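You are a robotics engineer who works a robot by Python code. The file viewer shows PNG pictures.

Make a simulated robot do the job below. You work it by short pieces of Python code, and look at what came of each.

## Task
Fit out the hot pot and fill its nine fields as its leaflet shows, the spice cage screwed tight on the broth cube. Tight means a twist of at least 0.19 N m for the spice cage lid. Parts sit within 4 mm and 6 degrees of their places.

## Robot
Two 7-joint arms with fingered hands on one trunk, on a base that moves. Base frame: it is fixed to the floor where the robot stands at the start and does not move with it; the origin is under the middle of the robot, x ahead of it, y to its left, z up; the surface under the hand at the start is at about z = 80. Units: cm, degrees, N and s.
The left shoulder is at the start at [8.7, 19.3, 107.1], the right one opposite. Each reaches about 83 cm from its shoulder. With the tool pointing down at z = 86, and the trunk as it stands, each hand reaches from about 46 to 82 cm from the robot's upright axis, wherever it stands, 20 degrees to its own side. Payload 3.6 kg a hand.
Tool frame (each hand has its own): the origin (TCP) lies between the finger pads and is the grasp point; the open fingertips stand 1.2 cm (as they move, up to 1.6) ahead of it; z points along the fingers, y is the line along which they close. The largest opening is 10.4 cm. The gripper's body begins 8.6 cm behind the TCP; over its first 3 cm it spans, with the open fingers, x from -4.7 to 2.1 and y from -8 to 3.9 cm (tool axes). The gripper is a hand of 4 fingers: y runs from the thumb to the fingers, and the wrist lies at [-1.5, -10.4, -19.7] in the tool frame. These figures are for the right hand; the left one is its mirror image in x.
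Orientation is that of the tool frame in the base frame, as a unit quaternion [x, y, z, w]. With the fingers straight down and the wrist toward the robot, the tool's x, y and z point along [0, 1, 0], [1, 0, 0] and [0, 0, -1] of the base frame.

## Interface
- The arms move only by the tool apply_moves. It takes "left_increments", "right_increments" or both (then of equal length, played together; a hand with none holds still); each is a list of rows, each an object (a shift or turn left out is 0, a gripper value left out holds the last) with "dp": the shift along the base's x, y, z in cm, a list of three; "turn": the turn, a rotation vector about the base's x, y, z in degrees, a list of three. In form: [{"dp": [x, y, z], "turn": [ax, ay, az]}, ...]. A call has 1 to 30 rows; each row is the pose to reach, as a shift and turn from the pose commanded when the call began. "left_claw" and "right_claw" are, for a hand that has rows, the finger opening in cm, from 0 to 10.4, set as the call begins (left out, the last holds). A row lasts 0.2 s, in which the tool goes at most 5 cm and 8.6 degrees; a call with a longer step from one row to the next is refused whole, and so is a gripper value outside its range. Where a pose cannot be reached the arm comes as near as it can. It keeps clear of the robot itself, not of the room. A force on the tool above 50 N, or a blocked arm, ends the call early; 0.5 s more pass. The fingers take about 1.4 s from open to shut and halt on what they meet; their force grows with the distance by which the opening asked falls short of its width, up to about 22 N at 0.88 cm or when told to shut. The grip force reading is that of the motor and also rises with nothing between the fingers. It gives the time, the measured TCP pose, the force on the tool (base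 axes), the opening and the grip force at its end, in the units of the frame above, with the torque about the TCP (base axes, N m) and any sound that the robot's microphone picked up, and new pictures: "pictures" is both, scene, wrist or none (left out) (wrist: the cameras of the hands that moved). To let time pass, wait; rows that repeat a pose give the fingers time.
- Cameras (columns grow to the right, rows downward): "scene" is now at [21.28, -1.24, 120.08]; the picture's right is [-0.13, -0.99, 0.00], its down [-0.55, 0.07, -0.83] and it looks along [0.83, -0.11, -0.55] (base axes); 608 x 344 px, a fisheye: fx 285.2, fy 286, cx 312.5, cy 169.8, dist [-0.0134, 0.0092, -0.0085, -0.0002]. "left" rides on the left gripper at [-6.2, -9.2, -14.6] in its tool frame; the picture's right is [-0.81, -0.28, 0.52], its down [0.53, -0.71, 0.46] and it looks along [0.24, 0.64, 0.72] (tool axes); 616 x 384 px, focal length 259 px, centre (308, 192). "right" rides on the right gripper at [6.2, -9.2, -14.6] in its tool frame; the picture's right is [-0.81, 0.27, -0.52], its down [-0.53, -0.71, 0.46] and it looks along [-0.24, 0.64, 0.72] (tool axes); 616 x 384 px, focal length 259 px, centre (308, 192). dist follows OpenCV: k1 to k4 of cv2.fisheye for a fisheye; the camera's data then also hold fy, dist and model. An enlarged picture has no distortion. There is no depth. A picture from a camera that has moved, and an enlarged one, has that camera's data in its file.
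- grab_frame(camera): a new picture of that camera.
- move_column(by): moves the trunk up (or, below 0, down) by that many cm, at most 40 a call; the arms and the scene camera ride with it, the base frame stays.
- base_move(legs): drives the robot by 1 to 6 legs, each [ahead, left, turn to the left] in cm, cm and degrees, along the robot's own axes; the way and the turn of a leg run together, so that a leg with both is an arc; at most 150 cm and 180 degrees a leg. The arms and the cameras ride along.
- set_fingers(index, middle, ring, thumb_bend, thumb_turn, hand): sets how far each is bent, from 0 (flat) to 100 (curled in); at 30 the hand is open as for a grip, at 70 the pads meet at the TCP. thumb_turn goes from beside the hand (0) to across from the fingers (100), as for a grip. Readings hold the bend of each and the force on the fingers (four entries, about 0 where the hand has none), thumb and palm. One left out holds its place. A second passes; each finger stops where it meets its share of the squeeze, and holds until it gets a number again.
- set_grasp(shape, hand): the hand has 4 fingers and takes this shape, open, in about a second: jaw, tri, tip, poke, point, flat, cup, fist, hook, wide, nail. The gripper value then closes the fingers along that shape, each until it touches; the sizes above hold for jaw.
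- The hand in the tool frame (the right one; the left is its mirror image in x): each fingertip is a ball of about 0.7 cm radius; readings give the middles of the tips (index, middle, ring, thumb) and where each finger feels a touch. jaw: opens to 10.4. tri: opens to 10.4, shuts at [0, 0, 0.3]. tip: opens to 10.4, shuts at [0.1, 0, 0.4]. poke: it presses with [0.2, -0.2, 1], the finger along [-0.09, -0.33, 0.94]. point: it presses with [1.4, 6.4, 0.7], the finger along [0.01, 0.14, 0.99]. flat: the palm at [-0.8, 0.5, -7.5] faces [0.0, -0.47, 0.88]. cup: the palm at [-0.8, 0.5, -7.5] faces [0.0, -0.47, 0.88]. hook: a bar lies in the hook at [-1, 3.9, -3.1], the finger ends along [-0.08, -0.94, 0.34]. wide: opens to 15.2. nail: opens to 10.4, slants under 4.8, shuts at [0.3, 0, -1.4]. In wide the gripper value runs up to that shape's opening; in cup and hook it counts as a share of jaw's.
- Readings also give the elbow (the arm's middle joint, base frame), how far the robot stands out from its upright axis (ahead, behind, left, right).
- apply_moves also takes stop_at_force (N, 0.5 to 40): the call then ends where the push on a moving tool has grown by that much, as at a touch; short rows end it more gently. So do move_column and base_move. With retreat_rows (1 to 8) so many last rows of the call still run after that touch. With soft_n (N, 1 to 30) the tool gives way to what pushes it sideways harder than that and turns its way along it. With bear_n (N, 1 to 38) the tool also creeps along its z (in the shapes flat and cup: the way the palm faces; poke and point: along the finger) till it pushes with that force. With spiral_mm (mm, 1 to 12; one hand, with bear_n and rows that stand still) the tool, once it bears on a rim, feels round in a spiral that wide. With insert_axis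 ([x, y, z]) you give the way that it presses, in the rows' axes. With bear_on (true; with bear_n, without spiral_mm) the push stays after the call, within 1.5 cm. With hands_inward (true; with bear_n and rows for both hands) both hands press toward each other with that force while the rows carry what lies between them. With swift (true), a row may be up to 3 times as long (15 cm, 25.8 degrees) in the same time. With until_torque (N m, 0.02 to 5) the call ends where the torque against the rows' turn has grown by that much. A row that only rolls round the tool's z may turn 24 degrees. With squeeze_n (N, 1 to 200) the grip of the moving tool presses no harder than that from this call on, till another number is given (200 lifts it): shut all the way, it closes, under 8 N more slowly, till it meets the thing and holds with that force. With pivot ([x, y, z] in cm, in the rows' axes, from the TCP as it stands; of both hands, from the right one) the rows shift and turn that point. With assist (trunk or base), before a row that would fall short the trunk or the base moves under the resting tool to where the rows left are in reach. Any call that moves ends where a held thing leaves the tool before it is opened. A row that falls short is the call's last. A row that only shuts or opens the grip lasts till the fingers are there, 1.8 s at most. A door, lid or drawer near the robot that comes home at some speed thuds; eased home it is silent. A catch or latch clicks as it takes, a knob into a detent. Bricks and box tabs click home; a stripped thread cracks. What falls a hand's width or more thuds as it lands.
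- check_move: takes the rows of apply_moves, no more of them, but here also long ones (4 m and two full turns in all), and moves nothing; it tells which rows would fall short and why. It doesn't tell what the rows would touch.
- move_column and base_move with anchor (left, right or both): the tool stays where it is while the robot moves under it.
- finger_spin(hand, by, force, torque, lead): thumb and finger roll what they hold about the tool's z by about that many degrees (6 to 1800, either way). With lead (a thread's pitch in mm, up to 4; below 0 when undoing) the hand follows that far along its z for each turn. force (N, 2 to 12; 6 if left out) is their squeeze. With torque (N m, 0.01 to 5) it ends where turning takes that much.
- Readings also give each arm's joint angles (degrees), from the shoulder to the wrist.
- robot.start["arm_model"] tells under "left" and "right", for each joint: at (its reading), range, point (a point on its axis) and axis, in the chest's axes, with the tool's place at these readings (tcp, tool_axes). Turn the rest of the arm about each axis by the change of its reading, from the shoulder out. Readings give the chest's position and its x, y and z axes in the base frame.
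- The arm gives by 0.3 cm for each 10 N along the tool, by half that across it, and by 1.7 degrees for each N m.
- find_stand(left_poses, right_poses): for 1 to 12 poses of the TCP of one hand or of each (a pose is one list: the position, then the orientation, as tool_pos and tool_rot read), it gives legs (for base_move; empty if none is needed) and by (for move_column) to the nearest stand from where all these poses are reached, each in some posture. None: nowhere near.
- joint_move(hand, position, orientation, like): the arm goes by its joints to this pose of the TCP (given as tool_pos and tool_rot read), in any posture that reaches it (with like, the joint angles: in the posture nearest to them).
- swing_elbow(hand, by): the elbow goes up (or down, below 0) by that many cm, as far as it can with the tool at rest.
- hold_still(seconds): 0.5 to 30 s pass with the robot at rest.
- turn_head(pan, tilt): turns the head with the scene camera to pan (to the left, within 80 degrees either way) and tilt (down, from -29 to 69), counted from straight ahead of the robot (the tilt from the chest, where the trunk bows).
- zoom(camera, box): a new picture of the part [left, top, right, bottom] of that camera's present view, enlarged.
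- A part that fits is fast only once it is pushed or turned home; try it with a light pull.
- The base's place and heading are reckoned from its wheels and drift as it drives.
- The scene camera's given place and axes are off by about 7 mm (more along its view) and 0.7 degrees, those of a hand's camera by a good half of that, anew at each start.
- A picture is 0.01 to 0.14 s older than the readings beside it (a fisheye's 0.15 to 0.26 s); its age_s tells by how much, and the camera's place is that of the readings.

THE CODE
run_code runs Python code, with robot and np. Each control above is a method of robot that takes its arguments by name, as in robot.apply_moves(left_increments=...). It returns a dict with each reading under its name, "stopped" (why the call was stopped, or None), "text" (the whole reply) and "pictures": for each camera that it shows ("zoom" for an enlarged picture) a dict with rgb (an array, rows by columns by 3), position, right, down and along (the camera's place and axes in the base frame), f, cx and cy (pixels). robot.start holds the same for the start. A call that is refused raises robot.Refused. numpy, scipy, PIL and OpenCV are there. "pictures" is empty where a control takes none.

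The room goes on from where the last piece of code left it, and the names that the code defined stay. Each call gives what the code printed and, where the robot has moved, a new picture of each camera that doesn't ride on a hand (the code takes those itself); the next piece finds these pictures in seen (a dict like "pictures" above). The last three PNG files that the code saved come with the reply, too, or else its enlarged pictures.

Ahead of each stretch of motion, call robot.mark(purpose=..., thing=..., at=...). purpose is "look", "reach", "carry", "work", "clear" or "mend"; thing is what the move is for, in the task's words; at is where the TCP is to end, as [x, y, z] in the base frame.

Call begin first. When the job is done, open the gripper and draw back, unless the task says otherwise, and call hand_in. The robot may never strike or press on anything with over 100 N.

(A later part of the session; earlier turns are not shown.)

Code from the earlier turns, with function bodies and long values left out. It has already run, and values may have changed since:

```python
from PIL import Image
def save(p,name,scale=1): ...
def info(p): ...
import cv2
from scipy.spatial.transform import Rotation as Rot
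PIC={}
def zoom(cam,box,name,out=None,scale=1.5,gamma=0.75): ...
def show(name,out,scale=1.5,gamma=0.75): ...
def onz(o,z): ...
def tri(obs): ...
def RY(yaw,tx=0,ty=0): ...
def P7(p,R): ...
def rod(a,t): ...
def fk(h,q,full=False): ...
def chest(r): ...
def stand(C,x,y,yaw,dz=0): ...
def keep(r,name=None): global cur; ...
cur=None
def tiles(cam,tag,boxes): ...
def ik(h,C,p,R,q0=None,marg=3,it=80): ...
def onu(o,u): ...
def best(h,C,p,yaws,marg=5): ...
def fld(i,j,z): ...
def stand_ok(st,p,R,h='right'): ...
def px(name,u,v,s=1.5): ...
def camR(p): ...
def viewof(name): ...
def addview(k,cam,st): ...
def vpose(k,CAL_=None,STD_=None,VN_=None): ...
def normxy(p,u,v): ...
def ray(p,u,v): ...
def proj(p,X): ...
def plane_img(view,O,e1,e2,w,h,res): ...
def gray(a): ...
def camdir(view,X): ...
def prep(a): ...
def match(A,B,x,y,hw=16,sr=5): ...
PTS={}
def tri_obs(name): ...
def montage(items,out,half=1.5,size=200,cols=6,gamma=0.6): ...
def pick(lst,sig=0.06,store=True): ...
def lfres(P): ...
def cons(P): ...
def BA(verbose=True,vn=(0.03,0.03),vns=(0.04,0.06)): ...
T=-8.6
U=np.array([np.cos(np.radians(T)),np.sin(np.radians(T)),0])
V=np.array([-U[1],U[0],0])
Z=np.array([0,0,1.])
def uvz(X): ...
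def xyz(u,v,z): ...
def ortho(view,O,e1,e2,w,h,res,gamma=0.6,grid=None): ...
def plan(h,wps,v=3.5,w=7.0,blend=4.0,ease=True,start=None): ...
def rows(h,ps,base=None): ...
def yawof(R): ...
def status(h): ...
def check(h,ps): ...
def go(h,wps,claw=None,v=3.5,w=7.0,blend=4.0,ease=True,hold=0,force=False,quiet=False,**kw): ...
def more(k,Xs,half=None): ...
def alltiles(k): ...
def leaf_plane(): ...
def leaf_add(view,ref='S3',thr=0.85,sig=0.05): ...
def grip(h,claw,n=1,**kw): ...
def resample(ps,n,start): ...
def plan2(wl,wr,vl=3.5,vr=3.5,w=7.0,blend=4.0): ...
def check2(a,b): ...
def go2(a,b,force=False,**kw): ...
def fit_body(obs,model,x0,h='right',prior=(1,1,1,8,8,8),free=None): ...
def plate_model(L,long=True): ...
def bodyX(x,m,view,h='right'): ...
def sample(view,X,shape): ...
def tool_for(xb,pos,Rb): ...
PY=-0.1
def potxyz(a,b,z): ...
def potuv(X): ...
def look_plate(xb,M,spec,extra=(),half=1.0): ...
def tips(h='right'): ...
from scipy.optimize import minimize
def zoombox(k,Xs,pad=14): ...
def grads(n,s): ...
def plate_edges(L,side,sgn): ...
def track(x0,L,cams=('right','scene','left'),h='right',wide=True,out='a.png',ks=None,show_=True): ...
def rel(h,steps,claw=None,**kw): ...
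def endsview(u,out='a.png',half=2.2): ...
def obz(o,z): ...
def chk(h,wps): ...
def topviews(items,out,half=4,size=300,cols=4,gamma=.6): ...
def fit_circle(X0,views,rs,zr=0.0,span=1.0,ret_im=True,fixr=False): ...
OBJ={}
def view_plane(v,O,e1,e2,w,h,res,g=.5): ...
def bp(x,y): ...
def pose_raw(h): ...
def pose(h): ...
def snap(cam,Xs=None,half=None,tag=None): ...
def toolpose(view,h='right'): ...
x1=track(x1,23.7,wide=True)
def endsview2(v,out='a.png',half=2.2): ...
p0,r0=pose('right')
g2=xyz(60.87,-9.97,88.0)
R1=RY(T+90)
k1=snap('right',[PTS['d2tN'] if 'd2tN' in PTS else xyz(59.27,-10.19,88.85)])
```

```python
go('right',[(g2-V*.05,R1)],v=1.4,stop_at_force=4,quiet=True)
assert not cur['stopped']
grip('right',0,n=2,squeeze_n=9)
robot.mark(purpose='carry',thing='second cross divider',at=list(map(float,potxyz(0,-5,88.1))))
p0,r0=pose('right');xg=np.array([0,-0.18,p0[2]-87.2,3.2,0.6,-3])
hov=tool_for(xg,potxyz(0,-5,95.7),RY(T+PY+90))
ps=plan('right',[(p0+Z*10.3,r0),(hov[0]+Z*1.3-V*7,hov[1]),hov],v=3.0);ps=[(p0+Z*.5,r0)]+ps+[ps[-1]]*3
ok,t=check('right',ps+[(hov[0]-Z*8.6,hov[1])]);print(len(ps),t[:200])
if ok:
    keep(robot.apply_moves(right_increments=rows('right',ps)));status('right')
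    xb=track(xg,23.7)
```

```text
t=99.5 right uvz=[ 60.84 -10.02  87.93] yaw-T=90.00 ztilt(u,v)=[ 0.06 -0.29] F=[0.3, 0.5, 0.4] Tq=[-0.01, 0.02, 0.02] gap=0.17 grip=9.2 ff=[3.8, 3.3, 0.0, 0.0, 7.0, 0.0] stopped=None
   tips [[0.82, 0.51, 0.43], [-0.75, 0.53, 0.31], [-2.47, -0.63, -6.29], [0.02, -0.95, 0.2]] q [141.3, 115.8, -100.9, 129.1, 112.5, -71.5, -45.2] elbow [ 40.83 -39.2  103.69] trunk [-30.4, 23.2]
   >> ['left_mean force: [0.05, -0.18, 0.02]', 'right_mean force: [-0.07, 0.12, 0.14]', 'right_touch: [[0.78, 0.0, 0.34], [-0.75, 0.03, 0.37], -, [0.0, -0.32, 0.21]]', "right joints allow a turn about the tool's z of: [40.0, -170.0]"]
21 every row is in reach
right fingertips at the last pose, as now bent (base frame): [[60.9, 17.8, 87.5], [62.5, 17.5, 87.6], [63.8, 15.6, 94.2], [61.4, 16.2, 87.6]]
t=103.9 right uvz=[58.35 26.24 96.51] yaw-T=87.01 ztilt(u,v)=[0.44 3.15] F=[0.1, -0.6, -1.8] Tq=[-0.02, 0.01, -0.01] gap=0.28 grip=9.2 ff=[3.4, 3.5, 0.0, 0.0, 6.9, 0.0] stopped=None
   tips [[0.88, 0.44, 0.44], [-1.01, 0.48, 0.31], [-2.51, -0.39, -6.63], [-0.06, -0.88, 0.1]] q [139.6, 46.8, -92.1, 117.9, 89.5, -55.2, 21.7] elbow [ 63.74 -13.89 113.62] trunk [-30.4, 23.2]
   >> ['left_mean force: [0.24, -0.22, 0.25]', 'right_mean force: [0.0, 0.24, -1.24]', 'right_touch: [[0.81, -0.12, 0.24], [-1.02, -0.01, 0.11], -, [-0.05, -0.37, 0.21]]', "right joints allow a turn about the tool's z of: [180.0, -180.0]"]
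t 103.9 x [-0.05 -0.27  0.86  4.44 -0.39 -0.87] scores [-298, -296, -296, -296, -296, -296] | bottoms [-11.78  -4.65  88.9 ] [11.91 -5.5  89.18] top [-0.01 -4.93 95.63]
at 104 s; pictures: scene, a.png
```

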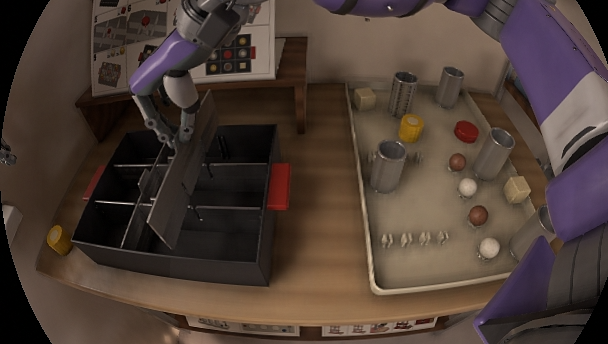

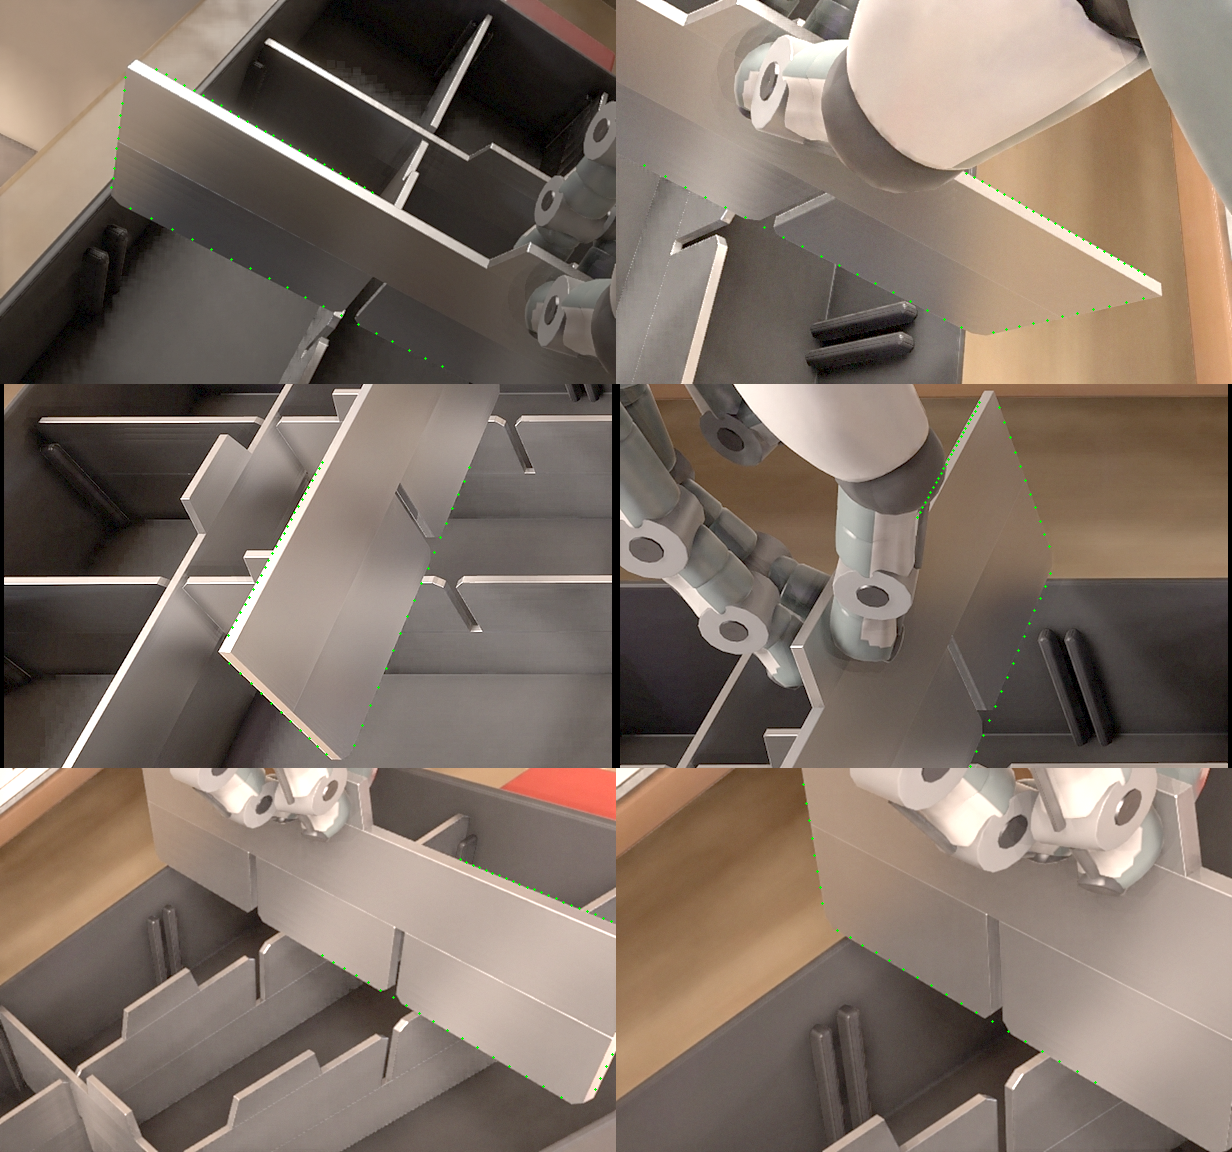

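```python
a=tool_for(xb,potxyz(0,-5,95.1),RY(T+PY+90));b=tool_for(xb,potxyz(0,-5,93.2),RY(T+PY+90))
ps=plan('right',[a],v=.4,w=1.0,ease=False)+[(a[0]+(b[0]-a[0])*i/6,a[1]) for i in range(1,7)]+[b]*2
keep(robot.apply_moves(right_increments=rows('right',ps),stop_at_force=2.5));status('right')
x1=track(xb,23.7,wide=True)
```

```text
t=106.2 right uvz=[58.21 26.29 94.03] yaw-T=89.04 ztilt(u,v)=[-0.19  4.65] F=[-0.8, 0.6, -1.4] Tq=[-0.04, 0.0, 0.0] gap=0.28 grip=9.3 ff=[3.5, 3.5, 0.1, 0.0, 6.8, 0.0] stopped=None
   tips [[0.88, 0.44, 0.44], [-1.01, 0.48, 0.31], [-2.51, -0.39, -6.63], [-0.06, -0.88, 0.1]] q [135.7, 48.4, -92.7, 119.0, 87.1, -51.5, 19.2] elbow [ 63.78 -14.59 111.55] trunk [-30.4, 23.2]
   >> ['left_mean force: [0.26, 0.05, -0.16]', 'right_mean force: [0.34, 0.31, -1.52]', 'right_touch: [[0.74, -0.13, 0.17], [-1.07, -0.02, 0.19], -, [-0.07, -0.37, 0.17]]', "right joints allow a turn about the tool's z of: [180.0, -180.0]"]
t 106.2 x [-0.12 -0.36  0.84  5.35 -0.61 -0.89] scores [-247, -246, -246, -246, -244, -198] | bottoms [-11.88  -5.03  86.49] [11.82 -5.02 86.64] top [-0.08 -4.95 93.17]
at 106 s; pictures: scene, a.png
```

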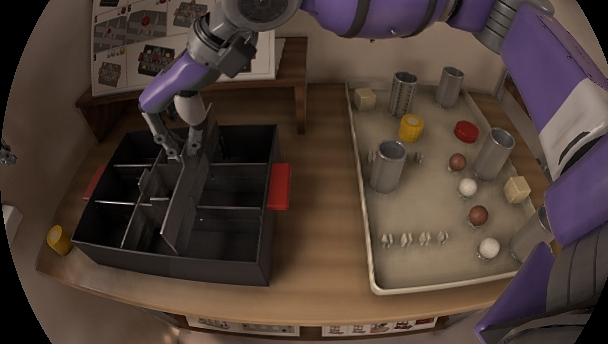

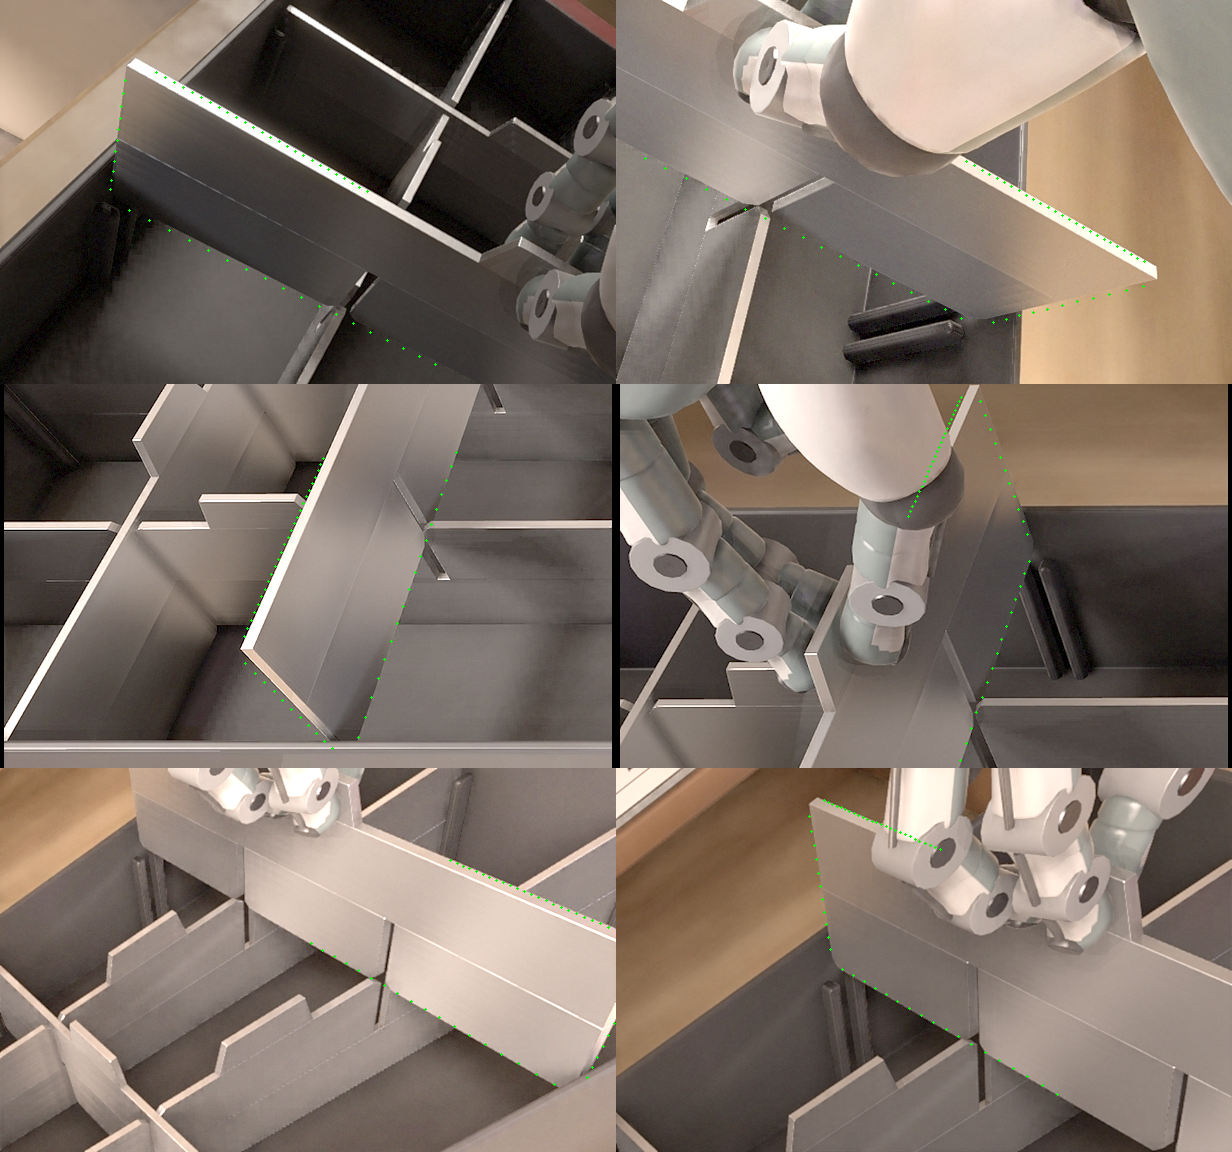

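```python
rel('right',[(0,0,-z) for z in (.25,.5,.75,1,1.3,1.7,2.1,2.5,2.9,3.3,3.8,4.3,4.8,5.2,5.5,5.7,5.9,6.1,6.3,6.5,6.7)],stop_at_force=3.5)
x2=track(x1,23.7,wide=False,show_=False);endsview2(-5)
```

```text
t=110.7 right uvz=[58.31 26.15 88.04] yaw-T=88.98 ztilt(u,v)=[-0.17  4.59] F=[-0.5, 0.8, 0.9] Tq=[0.03, -0.01, 0.0] gap=0.21 grip=8.9 ff=[3.9, 3.5, 0.1, 0.1, 6.7, 0.0] stopped=stopped in row 20 (right hand): the force on the tool changed by as much as was asked; the commanded pose now lies on the row's line, as far along as the tool got
   tips [[0.88, 0.44, 0.44], [-1.01, 0.48, 0.31], [-2.51, -0.39, -6.63], [-0.06, -0.88, 0.1]] q [128.9, 48.8, -96.6, 120.3, 77.1, -46.2, 21.9] elbow [ 64.1  -14.51 108.75] trunk [-30.4, 23.3]
   >> ['right_touch: [[0.89, -0.12, 0.42], [-0.99, -0.03, 0.22], -, [-0.1, -0.28, 0.18]]', "right joints allow a turn about the tool's z of: [140.0, -190.0]", "stopped in row 20 (right hand): the force on the tool changed by as much as was asked; the commanded pose now lies on the row's line, as far along as the tool got"]
t 110.7 x [ 0.05 -0.33  0.77  4.21 -0.39 -0.74] scores [-214] | bottoms [-11.98  -4.98  80.61] [11.72 -5.05 80.68] top [-0.15 -5.06 87.25]
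at 111 s; pictures: scene, a.png
```

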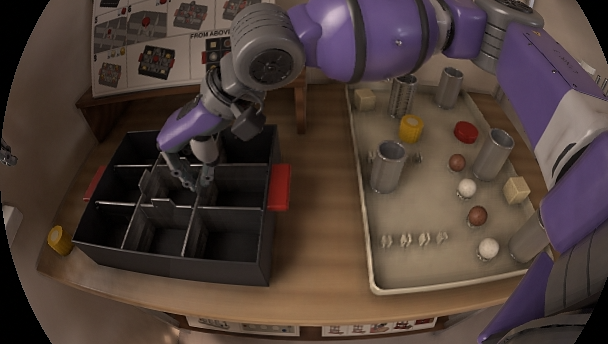

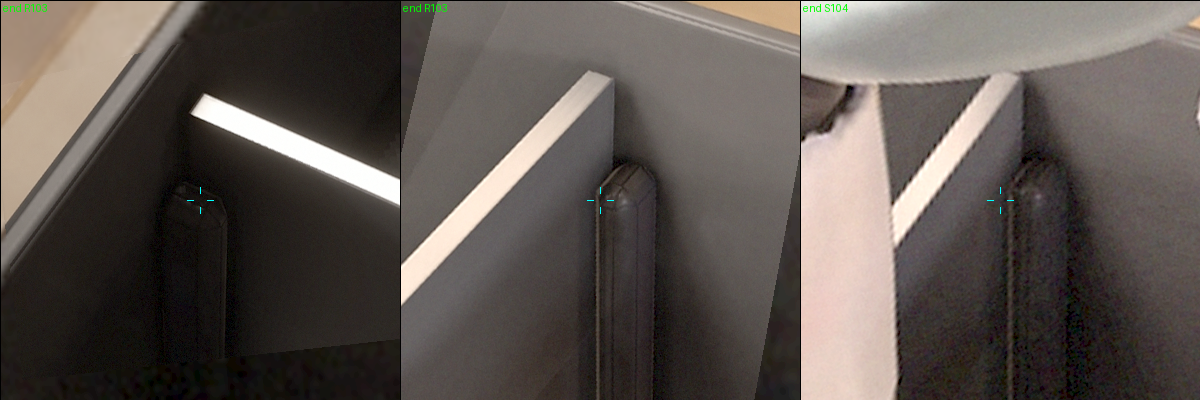

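```python
x,im,sc=fit_circle((76.8,-23.8,82.6),'S51 S0 R50 S3'.split(),[2.65],zr=.5,span=.6);OBJ['lid']=x;print(x,sc)
k=snap('scene',[xyz(76.8,-23.8,81.6),xyz(84.57,-9.93,88)],0.5)
montage([('lid',xyz(x[0],x[1],81.6),v) for v in(k,'S12','S0')]+[('cage',xyz(84.57,-9.93,88),v) for v in('S51','R11','S0')],'a.png',half=4,size=440,cols=3)
O_,a_,b_=leaf_plane()
Image.fromarray(np.hstack([ortho('R15',O_+a_*13.5+b_*20,a_,b_,12,11,0.018,0.7),ortho('S3',O_+a_*12+b_*9.5,a_,b_,12,11,0.018,0.6)])).save('b.png')
```

```text
[ 77.15 -24.11  82.67   2.64] -61
at 111 s; pictures: a.png, b.png
```

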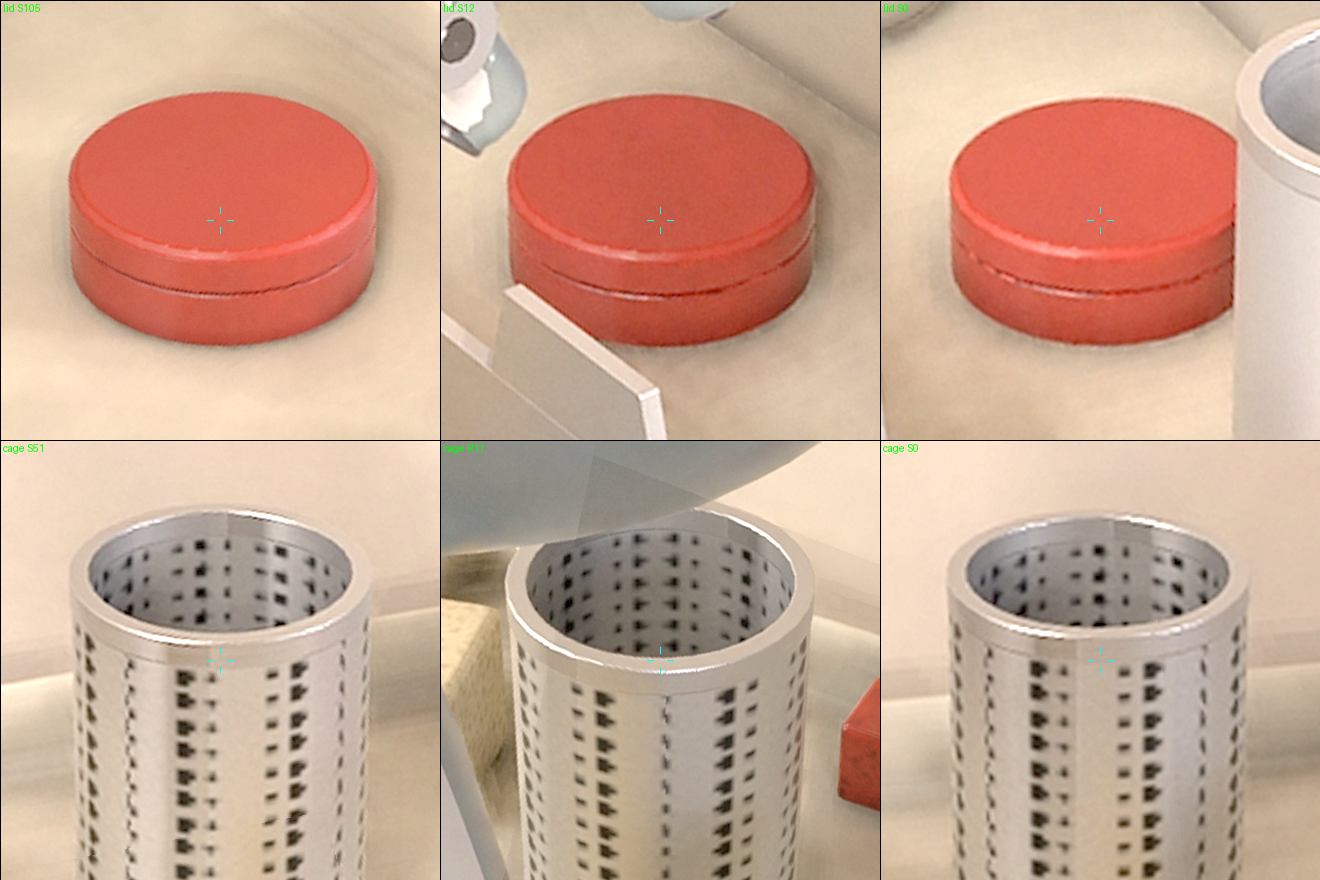

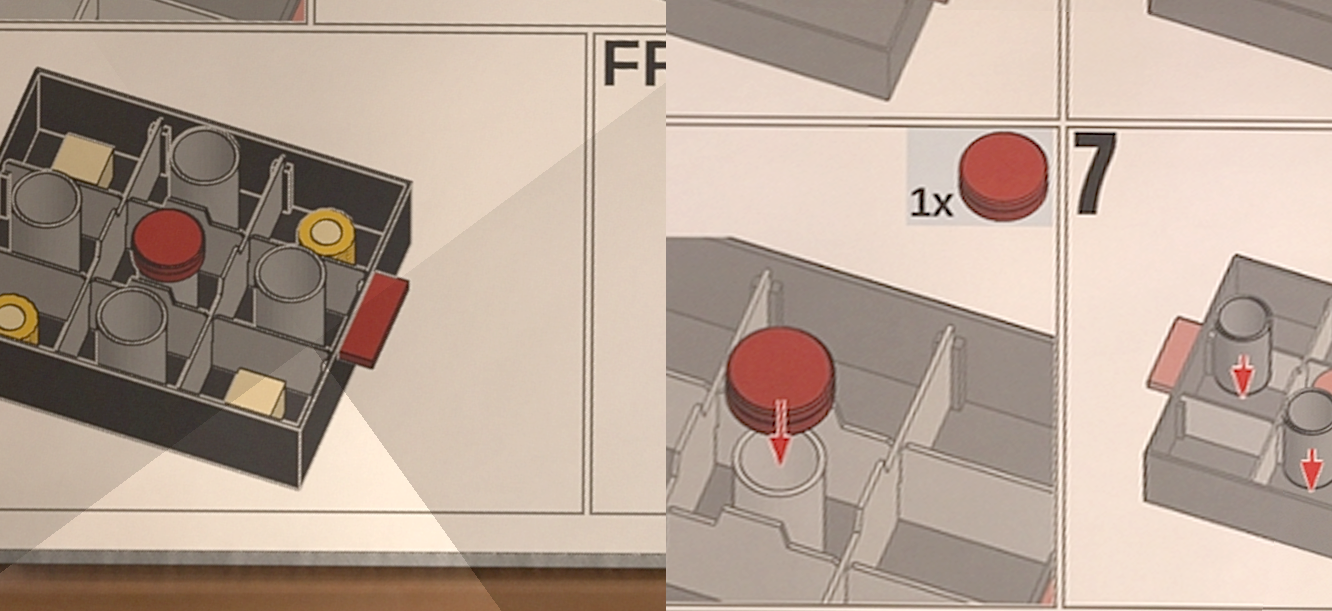

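```python
a=ortho('S0',O_+a_*32.5+b_*0.0,a_,b_,12,11,0.018,0.6);b=ortho('S0',O_+a_*22.3+b_*9.5,a_,b_,12,11,0.018,0.6)
Image.fromarray(np.hstack([a,b])).save('b.png')
k=snap('scene',[xyz(63.89,-2.52,86)],0.6)
montage([('small',xyz(63.89,-2.52,85.5),v) for v in(k,'S0','R11')],'a.png',half=5,size=440,cols=3)
```

```text
at 111 s; pictures: b.png, a.png
```

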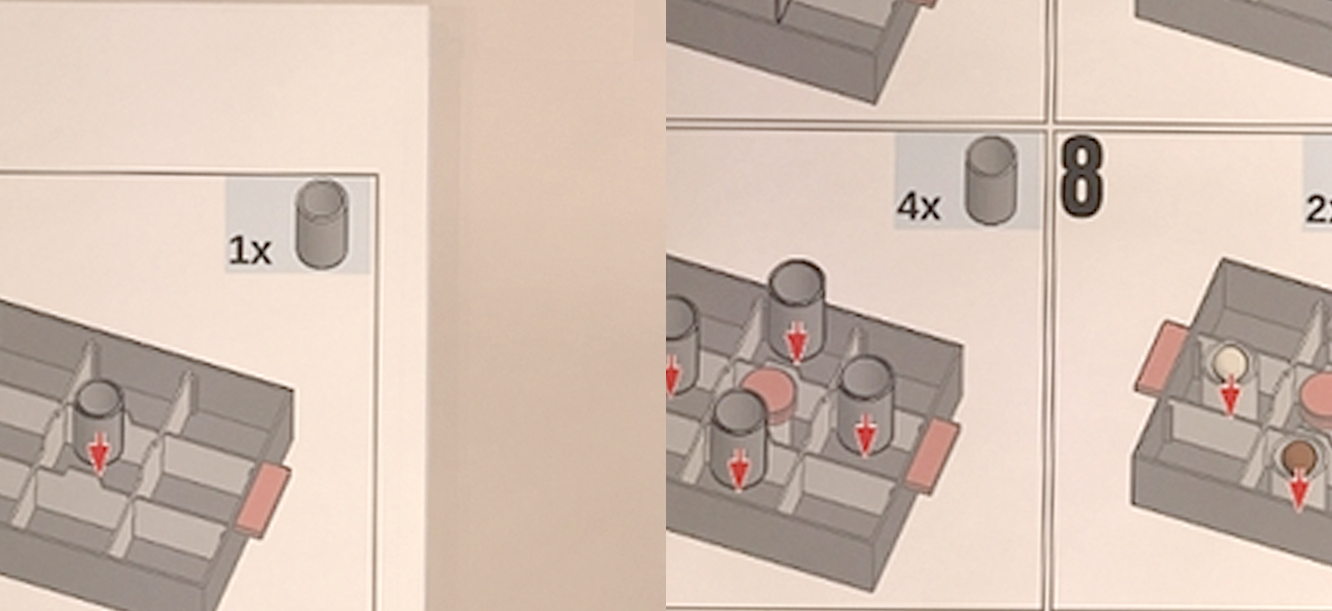

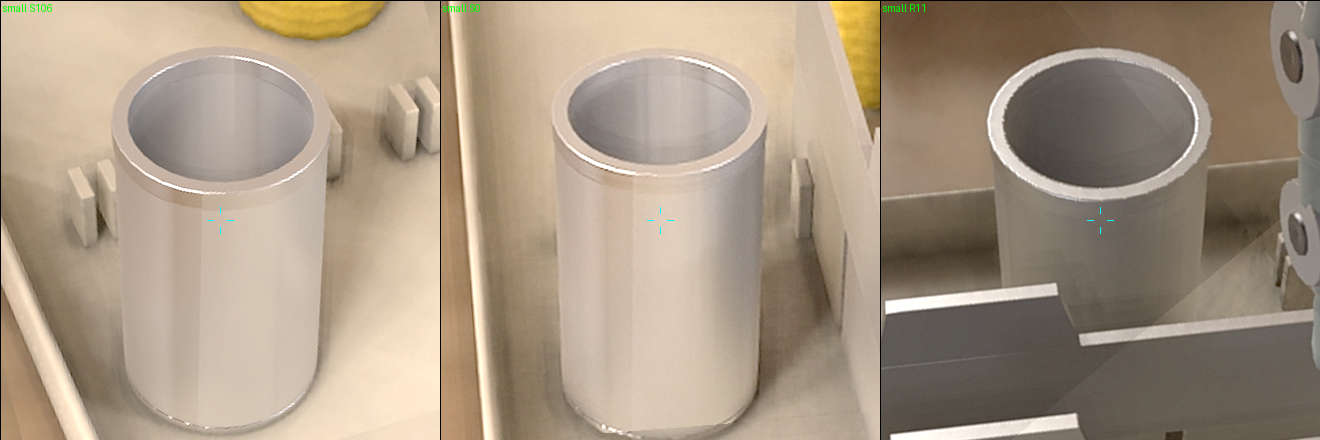

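```python
def run(h,ps,claw=None,force=False,quiet=False,**kw):
    assert len(ps)<=30,len(ps)
    ok,t=check(h,ps)
    if not ok and not force: raise Exception(t)
    if claw is not None: kw[h+'_claw']=float(claw)
    r=keep(robot.apply_moves(**{h+'_increments':rows(h,ps)},**kw))
    if not quiet: status(h)
    return r
OBJ['cupP']=OBJ['cage'].copy();OBJ['cage']=OBJ['cup1'].copy()
gc=xyz(63.89,-2.52,88.0);Rc=RY(T+50)
p0,r0=pose('right')
robot.mark(purpose='reach',thing='spice cage',at=list(map(float,gc)))
run('right',[(p0,r0)]*2+plan('right',[(p0+Z*5,r0),(gc+Z*5,Rc),(gc+Z*2.8,Rc)],v=3.8),claw=6.8)
k1=snap('right');k2=snap('scene');zoombox(k1,[gc+xyz(a,b,0.6) for a in(-3,3) for b in(-3,3)]);more(k2,[gc,potxyz(0,0,87),PTS['pNR'],PTS['pNL'],PTS['pFR'],PTS['pFL']])
x,im,sc=fit_circle((63.89,-2.52,88.6),[k1],[2.38,2.0],span=.3,fixr=True);print(x,sc)
x,im2,sc=fit_circle((63.89,-2.52,88.6),[k2],[2.38,2.0],span=.3,fixr=True);print(x,sc)
Image.fromarray(np.hstack(im+im2)).save('a.png')
montage([(n,PTS[n],k2) for n in('pNR','pNL','pFR','pFL')],'b.png',half=1,size=200,cols=4)
```

```text
t=115.2 right uvz=[63.74 -2.8  91.04] yaw-T=50.01 ztilt(u,v)=[0.11 0.12] F=[0.0, -0.4, -0.2] Tq=[-0.01, -0.01, 0.01] gap=6.77 grip=0.1 ff=[0.0, 0.0, 0.0, 0.0, 0.1, 0.0] stopped=None
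   tips [[0.84, 4.12, 0.44], [-0.84, 4.16, 0.36], [-2.5, -0.73, -5.59], [-0.03, -4.27, 0.3]] q [134.8, 104.9, -90.2, 141.6, 82.7, -63.6, 22.8] elbow [ 46.18 -37.55 106.25] trunk [-30.4, 23.3]
   >> ["right joints allow a turn about the tool's z of: [0.0, -210.0]"]
[63.79 -2.6  88.6   2.38  2.  ] -144
[63.88 -2.54 88.6   2.38  2.  ] -134
at 115 s; pictures: scene, a.png, b.png
```

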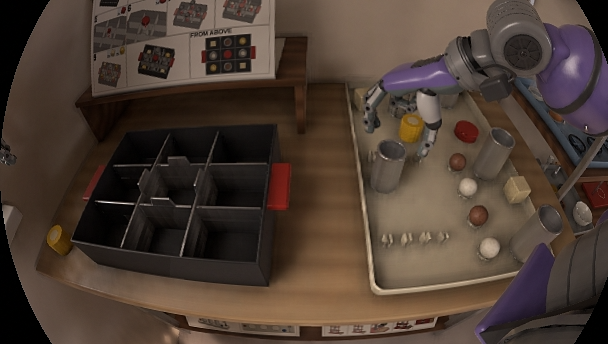

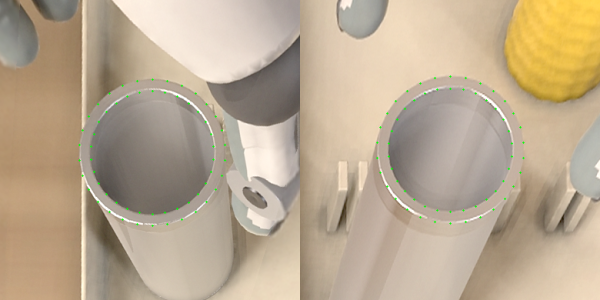

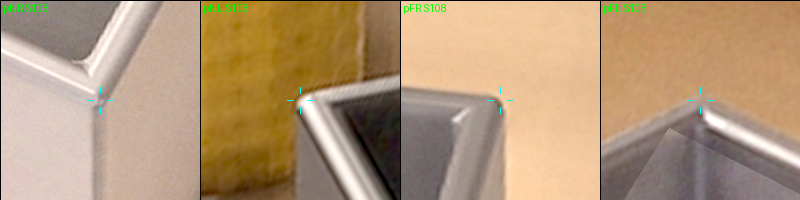

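```python
gc=xyz(63.85,-2.55,88.0)
run('right',plan('right',[(gc,Rc)],v=1.5),stop_at_force=4);assert not cur['stopped']
grip('right',0,n=2,squeeze_n=10)
p0,r0=pose('right');print(uvz(p0))
robot.mark(purpose='carry',thing='spice cage',at=list(map(float,potxyz(0,0,88))))
hov=potxyz(0,0,97.3)
ps=[(p0+Z*.5,r0)]+plan('right',[(p0+Z*10,r0),(hov+Z*.5-V*5,Rc),(hov,Rc)],v=3.2)
print(len(ps),check('right',ps+[(hov-Z*9.3,Rc)])[1][:200])
```

```text
t=117.0 right uvz=[64.11 -2.29 87.87] yaw-T=50.07 ztilt(u,v)=[-0.    0.14] F=[-0.8, -0.1, -0.3] Tq=[0.01, -0.01, 0.0] gap=6.77 grip=0.2 ff=[0.0, 0.1, 0.1, 0.0, 0.1, 0.1] stopped=None
   tips [[0.84, 4.12, 0.44], [-0.84, 4.16, 0.36], [-2.5, -0.73, -5.59], [-0.03, -4.27, 0.3]] q [133.1, 104.6, -96.7, 141.6, 75.9, -58.4, 24.2] elbow [ 46.15 -37.28 106.03] trunk [-30.4, 23.3]
   >> ["right joints allow a turn about the tool's z of: [0.0, -210.0]"]
t=119.1 right uvz=[64.11 -2.29 87.86] yaw-T=50.06 ztilt(u,v)=[0.   0.15] F=[-0.3, 0.6, 0.2] Tq=[0.0, 0.01, -0.01] gap=3.86 grip=8.8 ff=[5.0, 4.2, 0.0, 0.0, 9.1, 0.1] stopped=None
   tips [[0.93, 2.51, 0.44], [-0.88, 2.42, 0.41], [-2.53, -0.71, -6.1], [0.0, -3.06, 0.3]] q [133.1, 104.6, -96.7, 141.6, 75.8, -58.4, 24.3] elbow [ 46.15 -37.28 106.03] trunk [-30.4, 23.3]
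   >> ['left_mean force: [0.35, 0.01, 0.17]', 'right_mean force: [-0.04, 0.02, 0.15]', 'right_touch: [[0.65, 2.17, 0.46], [-0.62, 2.1, 0.36], -, [-0.01, -2.41, 0.27]]', "right joints allow a turn about the tool's z of: [0.0, -210.0]"]
[64.11 -2.29 87.86]
17 every row is in reach
right fingertips at the last pose, as now bent (base frame): [[63.6, 24.1, 87.5], [64.8, 22.8, 87.5], [63.4, 19.5, 94.1], [60.0, 19.8, 87.7]]
at 119 s; pictures: scene
```

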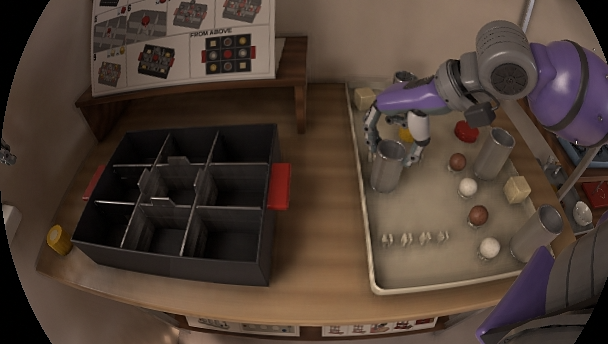

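```python
PRED={}
def base(h):
    p,R=pose(h)
    if h in PRED and PRED[h][2]==cur['t']:
        q,Q,_=PRED[h];d=(R*Q.inv()).as_rotvec()
        if np.linalg.norm(p-q)<0.7 and np.linalg.norm(d)<0.03: return q+0.3*(p-q),Rot.from_rotvec(0.3*d)*Q
    return p,R
def rows(h,ps,base_=None):
    p0,r0=base_ or base(h)
    return [dict(dp=[round(float(x),3) for x in p-p0],turn=[round(float(x),3) for x in (R*r0.inv()).as_rotvec(degrees=True)]) for p,R in ps]
def _after(bs,last):
    for h in('left','right'):
        if h in last and cur['stopped']: PRED.pop(h,None)
        else: PRED[h]=(*(last[h] if h in last else bs[h]),cur['t'])
def run(h,ps,claw=None,force=False,quiet=False,**kw):
    assert len(ps)<=30,len(ps)
    ok,t=check(h,ps)
    if not ok and not force: raise Exception(t)
    if claw is not None: kw[h+'_claw']=float(claw)
    bs={a:base(a) for a in('left','right')}
    r=keep(robot.apply_moves(**{h+'_increments':rows(h,ps)},**kw));_after(bs,{h:ps[-1]})
    if not quiet: status(h)
    return r
def grip(h,claw,n=1,**kw): return run(h,[base(h)]*n,claw,force=True,**kw)
def rel(h,steps,claw=None,**kw):
    p,R=base(h);ps=[]
    for s in steps:
        s=list(s)+[0]*(6-len(s));ps.append((p+xyz(*s[:3]),Rot.from_rotvec(Z*s[3]+U*s[4]+V*s[5],degrees=True)*R))
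    return run(h,ps,claw,**kw)
def pl(h,wps,**kw): return plan(h,wps,start=base(h),**kw)
def track_gen(x0,edges,corners,cams=('right','scene','left'),h='right',grid=None,out='a.png',ks=None,show_=True,sc=(.1,.1,.1,.7,.7,.7),free=range(6),prior=None):
    T_=[];ks=ks or {c:snap(c) for c in cams};free=list(free);sc=np.array(sc);x0=np.array(x0,float)
    for c,k in ks.items():
        p,R=toolpose(k,h);cc,RR=vpose(k);Rb=R*Rot.from_rotvec(x0[3:],degrees=True);loc=Rb.inv().apply(cc-p-R.apply(x0[:3]))
        Xs=[bodyX(x0,np.array(q,float),k,h) for q in corners];uv=proj(PIC[k],np.array(Xs));hh,ww=PIC[k]['rgb'].shape[:2]
        if (((uv>0)&(uv<[ww,hh])).all(1)).sum()<3: continue
        n=zoombox(k,Xs,8);T_.append((n,p,R.as_matrix(),cc,RR,*edges(loc)))
    def pr(t,x,P):
        n,p,R,cc,RR=t[:5];q=(p+(x[:3]+P@Rot.from_rotvec(x[3:],degrees=True).as_matrix().T)@R.T-cc)@RR;pic=PIC[n]
        return q[:,:2]/q[:,2:]*pic['f']+[pic['cx']-.5,pic['cy']-.5]
    NN=[]
    for t in T_:
        d=pr(t,x0,t[5]+.05*t[6])-pr(t,x0,t[5]);d/=np.linalg.norm(d,axis=1)[:,None];NN.append(np.c_[-d[:,1],d[:,0]].astype(np.float32))
    def score(x,s):
        tot=0
        for t,N in zip(T_,NN):
            uv=pr(t,x,t[5]).astype(np.float32);gx,gy=grads(t[0],s)
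            a=cv2.remap(gx,uv[None,:,0],uv[None,:,1],cv2.INTER_LINEAR)[0];b=cv2.remap(gy,uv[None,:,0],uv[None,:,1],cv2.INTER_LINEAR)[0]
            g=np.maximum(np.linalg.norm(a*N[:,:1]+b*N[:,1:],axis=1)-np.linalg.norm(a*N[:,1:]-b*N[:,:1],axis=1),0);tot+=(t[7]*g/(g+.12)).sum()
        return -tot+(0 if prior is None else (((x-x0)/prior)**2).sum())
    rs=np.random.RandomState(0);g=np.array(grid if grid is not None else [.3,.3,.3,3,3,0]);cands=[(score(x0,4),x0)]
    for i in range(500): x=x0+rs.uniform(-1,1,6)*g*np.isin(np.arange(6),free);cands.append((score(x,4),x))
    cands.sort(key=lambda c:c[0]);R_=[]
    for x in [x0]+[c[1] for c in cands[:5]]:
        x=x.copy()
        for s in(4,1.8):
            def f(y):
                xx=x.copy();xx[free]=y*sc[free];return score(xx,s)
            y=x[free]/sc[free];r=minimize(f,y,method='Nelder-Mead',options=dict(initial_simplex=np.vstack([y,y+np.eye(len(y))*s*.3]),xatol=.04,fatol=.03,maxfev=400));x[free]=r.x*sc[free]
        R_.append((r.fun,x))
    R_.sort(key=lambda c:c[0]);x=R_[0][1]
    if show_:
        ims=[]
        for t in T_:
            a=PIC[t[0]]['rgb'].astype(float);a=(255*np.clip(a/np.percentile(a,99),0,1)**.6).astype(np.uint8).copy()
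            for u,v in pr(t,x,t[5])[::2]: cv2.circle(a,(int(round(u)),int(round(v))),1,(0,255,0),-1)
            ims.append(cv2.resize(a,(450,450),interpolation=cv2.INTER_AREA) if a.shape[0]==608 else cv2.resize(a[:,58:558],(586,450)))
        Image.fromarray(np.hstack(ims)).save(out)
    print('t',cur['t'],'x',x,'scores',[round(r[0]) for r in R_]);return x,next(iter(ks.values()))
def cyl_edges(ro,ri,rb,H,zs=None):
    def f(loc):
        E=[];a0=np.arctan2(loc[1],loc[0]);da=np.arccos(min(rb/np.hypot(*loc[:2]),1))
        for a in np.linspace(0,2*np.pi,60,endpoint=False):
            c,s=np.cos(a),np.sin(a);E.append(([ro*c,ro*s,0],[-s,c,0],1))
            if ri: E.append(([ri*c,ri*s,0],[-s,c,0],1))
        for a in(a0+da,a0-da):
            for z in np.linspace(min(.8,H/4),(zs or H)-.2,int(4*(zs or H))+4): E.append(([rb*np.cos(a),rb*np.sin(a),z],[0,0,1],1))
        if not zs:
            for a in np.linspace(a0-da,a0+da,30): E.append(([rb*np.cos(a),rb*np.sin(a),H],[-np.sin(a),np.cos(a),0],1))
        return [np.array([e[i] for e in E],float) for i in range(3)]
    return f
def track_cyl(x0,ro,ri,rb,H,zs=None,h='right',**kw):
    x,k=track_gen(x0,cyl_edges(ro,ri,rb,H,zs),[[a*(ro+.3),b*(ro+.3),z] for a in(-1,1) for b in(-1,1) for z in(0,zs or H)],h=h,free=kw.pop('free',range(5)),**kw)
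    print('   top',potuv(bodyX(x,np.zeros(3),k,h)),'bottom',potuv(bodyX(x,np.array([0,0,H]),k,h)));return x
run('right',ps+[ps[-1]]*2)
xc=track_cyl([0,-0.1,-0.75,0,0,0],2.38,2.0,2.35,8.0)
```

```text
t=123.0 right uvz=[58.12 30.88 97.4 ] yaw-T=50.02 ztilt(u,v)=[-0.17 -0.21] F=[0.5, -0.6, -0.6] Tq=[0.03, -0.01, -0.03] gap=3.74 grip=8.8 ff=[4.5, 4.6, 0.0, 0.0, 8.8, 0.1] stopped=None
   tips [[0.93, 2.51, 0.44], [-0.88, 2.42, 0.41], [-2.57, -0.43, -6.62], [0.0, -3.06, 0.3]] q [140.2, 29.9, -89.6, 113.4, 71.9, -78.5, 70.2] elbow [ 63.19  -4.98 115.3 ] trunk [-30.4, 23.3]
   >> ['left_mean force: [-0.46, 0.09, -0.5]', 'right_mean force: [-0.17, 0.39, -0.44]', 'right_touch: [[0.7, 1.98, 0.36], [-0.57, 2.05, 0.45], -, [-0.02, -2.47, 0.3]]', "right joints allow a turn about the tool's z of: [150.0, -160.0]"]
t 123.0 x [ 0.01 -0.15 -0.74  0.37 -0.62  0.  ] scores [-320, -320, -320, -320, -320, -320]
   top [-0.39 -0.17 98.13] bottom [-0.38 -0.29 90.13]
at 123 s; pictures: scene, a.png
```

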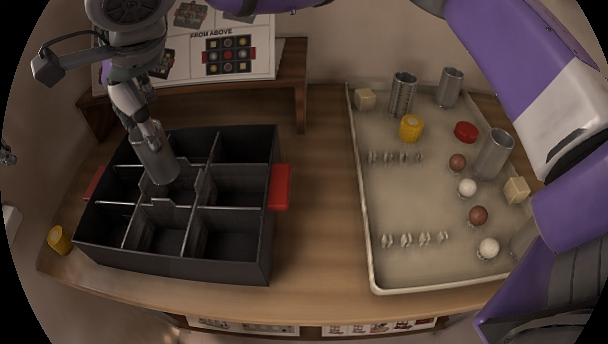

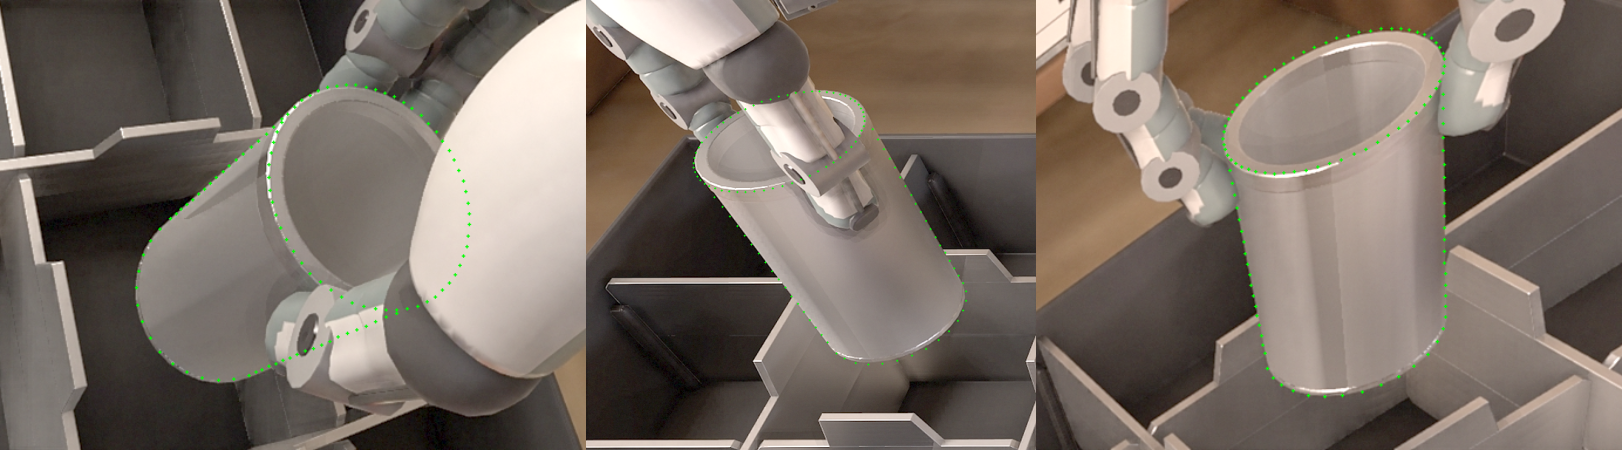

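```python
def lower(h,x,H,target,zfloor=80.62,gap=0.8,Rnew=None):
    "move the held thing's bottom centre over target (pot coords) and down to gap above the floor"
    p,R=pose(h);b=p+R.apply(x[:3]+Rot.from_rotvec(x[3:],degrees=True).apply([0,0,H]));d=potxyz(*target,zfloor+gap)-b
    q,Q=base(h);return run(h,pl(h,[(q+d*[1,1,0.15],Q),(q+d,Q)],v=2.0,blend=2))
lower('right',xc,8.0,(0,0))
xc=track_cyl(xc,2.38,2.0,2.35,8.0,zs=2.0,free=range(3),grid=[.2,.2,.1,0,0,0])
```

```text
t=124.7 right uvz=[58.77 31.28 88.55] yaw-T=50.00 ztilt(u,v)=[-0.18 -0.16] F=[-0.3, 0.0, -0.8] Tq=[-0.02, 0.01, -0.01] gap=3.76 grip=8.7 ff=[4.6, 4.4, 0.1, 0.0, 8.6, 0.1] stopped=None
   tips [[0.93, 2.51, 0.44], [-0.88, 2.42, 0.41], [-2.57, -0.43, -6.62], [0.0, -3.06, 0.3]] q [131.4, 29.9, -97.0, 115.1, 58.9, -72.4, 75.5] elbow [ 63.94  -4.24 111.02] trunk [-30.4, 23.3]
   >> ['right_touch: [[0.7, 2.02, 0.34], [-0.62, 2.13, 0.33], -, [0.05, -2.44, 0.33]]', "right joints allow a turn about the tool's z of: [140.0, -200.0]"]
t 124.7 x [ 0.08 -0.28 -0.77  0.37 -0.62  0.  ] scores [-183, -183, -183, -183, -183, -182]
   top [ 0.12  0.18 89.32] bottom [ 0.12  0.07 81.32]
at 125 s; pictures: scene, a.png
```

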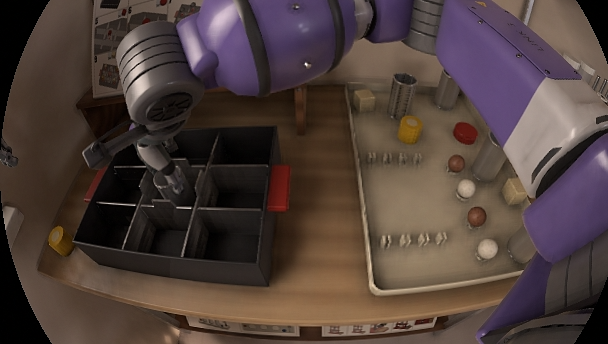

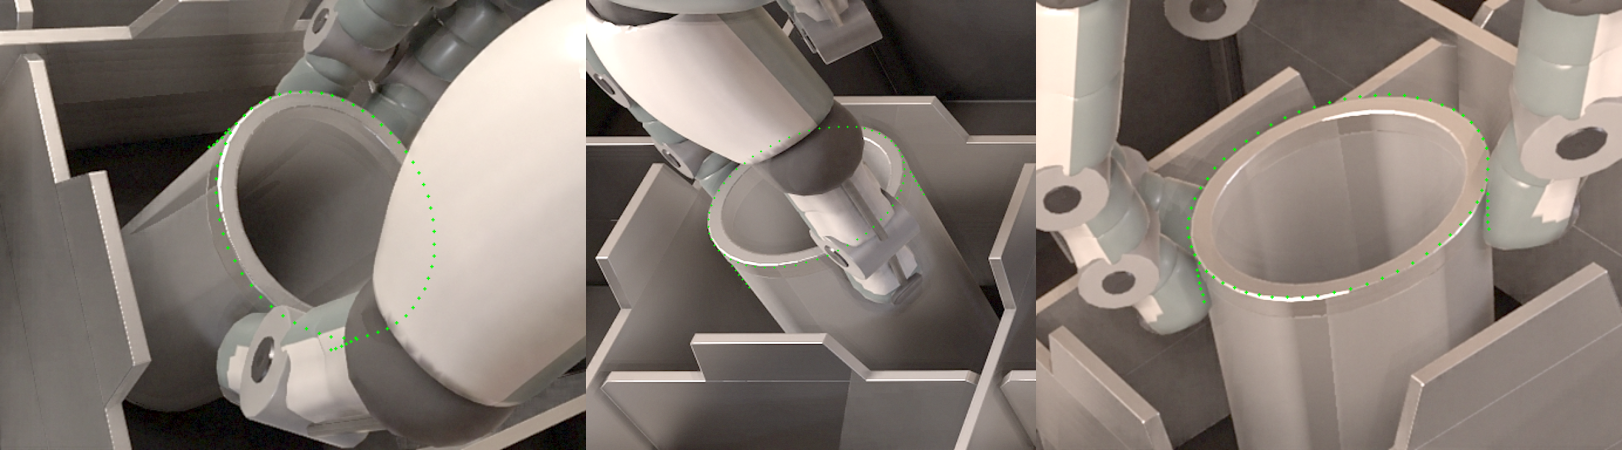

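```python
rel('right',[(-.1,-.1,-.15*i) for i in range(1,9)],stop_at_force=3)
ims=[ortho(v,xyz(100,2,80.22),-V,-U,48,14,0.04,.5) for v in('R50','S51','S0')]
Image.fromarray(np.vstack(ims)).save('a.png')
topviews([('cube',xyz(91.85,-11.96,82.6),v) for v in('R11','R0')]+[('rim',xyz(91.85,-20,82.4),v) for v in('S51','R50')],'b.png',half=5,size=300)
```

```text
t=126.6 right uvz=[58.74 31.08 87.92] yaw-T=49.94 ztilt(u,v)=[-0.16 -0.21] F=[0.1, 0.0, -0.1] Tq=[-0.01, -0.02, -0.04] gap=3.8 grip=9.6 ff=[5.6, 5.0, 0.0, 0.0, 10.3, 0.1] stopped=stopped in row 7 (right hand): the force on the tool changed by as much as was asked; the commanded pose now lies on the row's line, as far along as the tool got
   tips [[0.93, 2.51, 0.44], [-0.88, 2.42, 0.41], [-2.57, -0.43, -6.62], [0.0, -3.06, 0.3]] q [130.5, 30.1, -97.3, 115.5, 57.7, -72.3, 75.9] elbow [ 63.94  -4.71 110.61] trunk [-30.6, 23.0]
   >> ['right_touch: [[0.69, 2.01, 0.4], [-0.59, 2.09, 0.41], -, [-0.02, -2.51, 0.28]]', "right joints allow a turn about the tool's z of: [140.0, -210.0]", "stopped in row 7 (right hand): the force on the tool changed by as much as was asked; the commanded pose now lies on the row's line, as far along as the tool got"]
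at 127 s; pictures: scene, a.png, b.png
```

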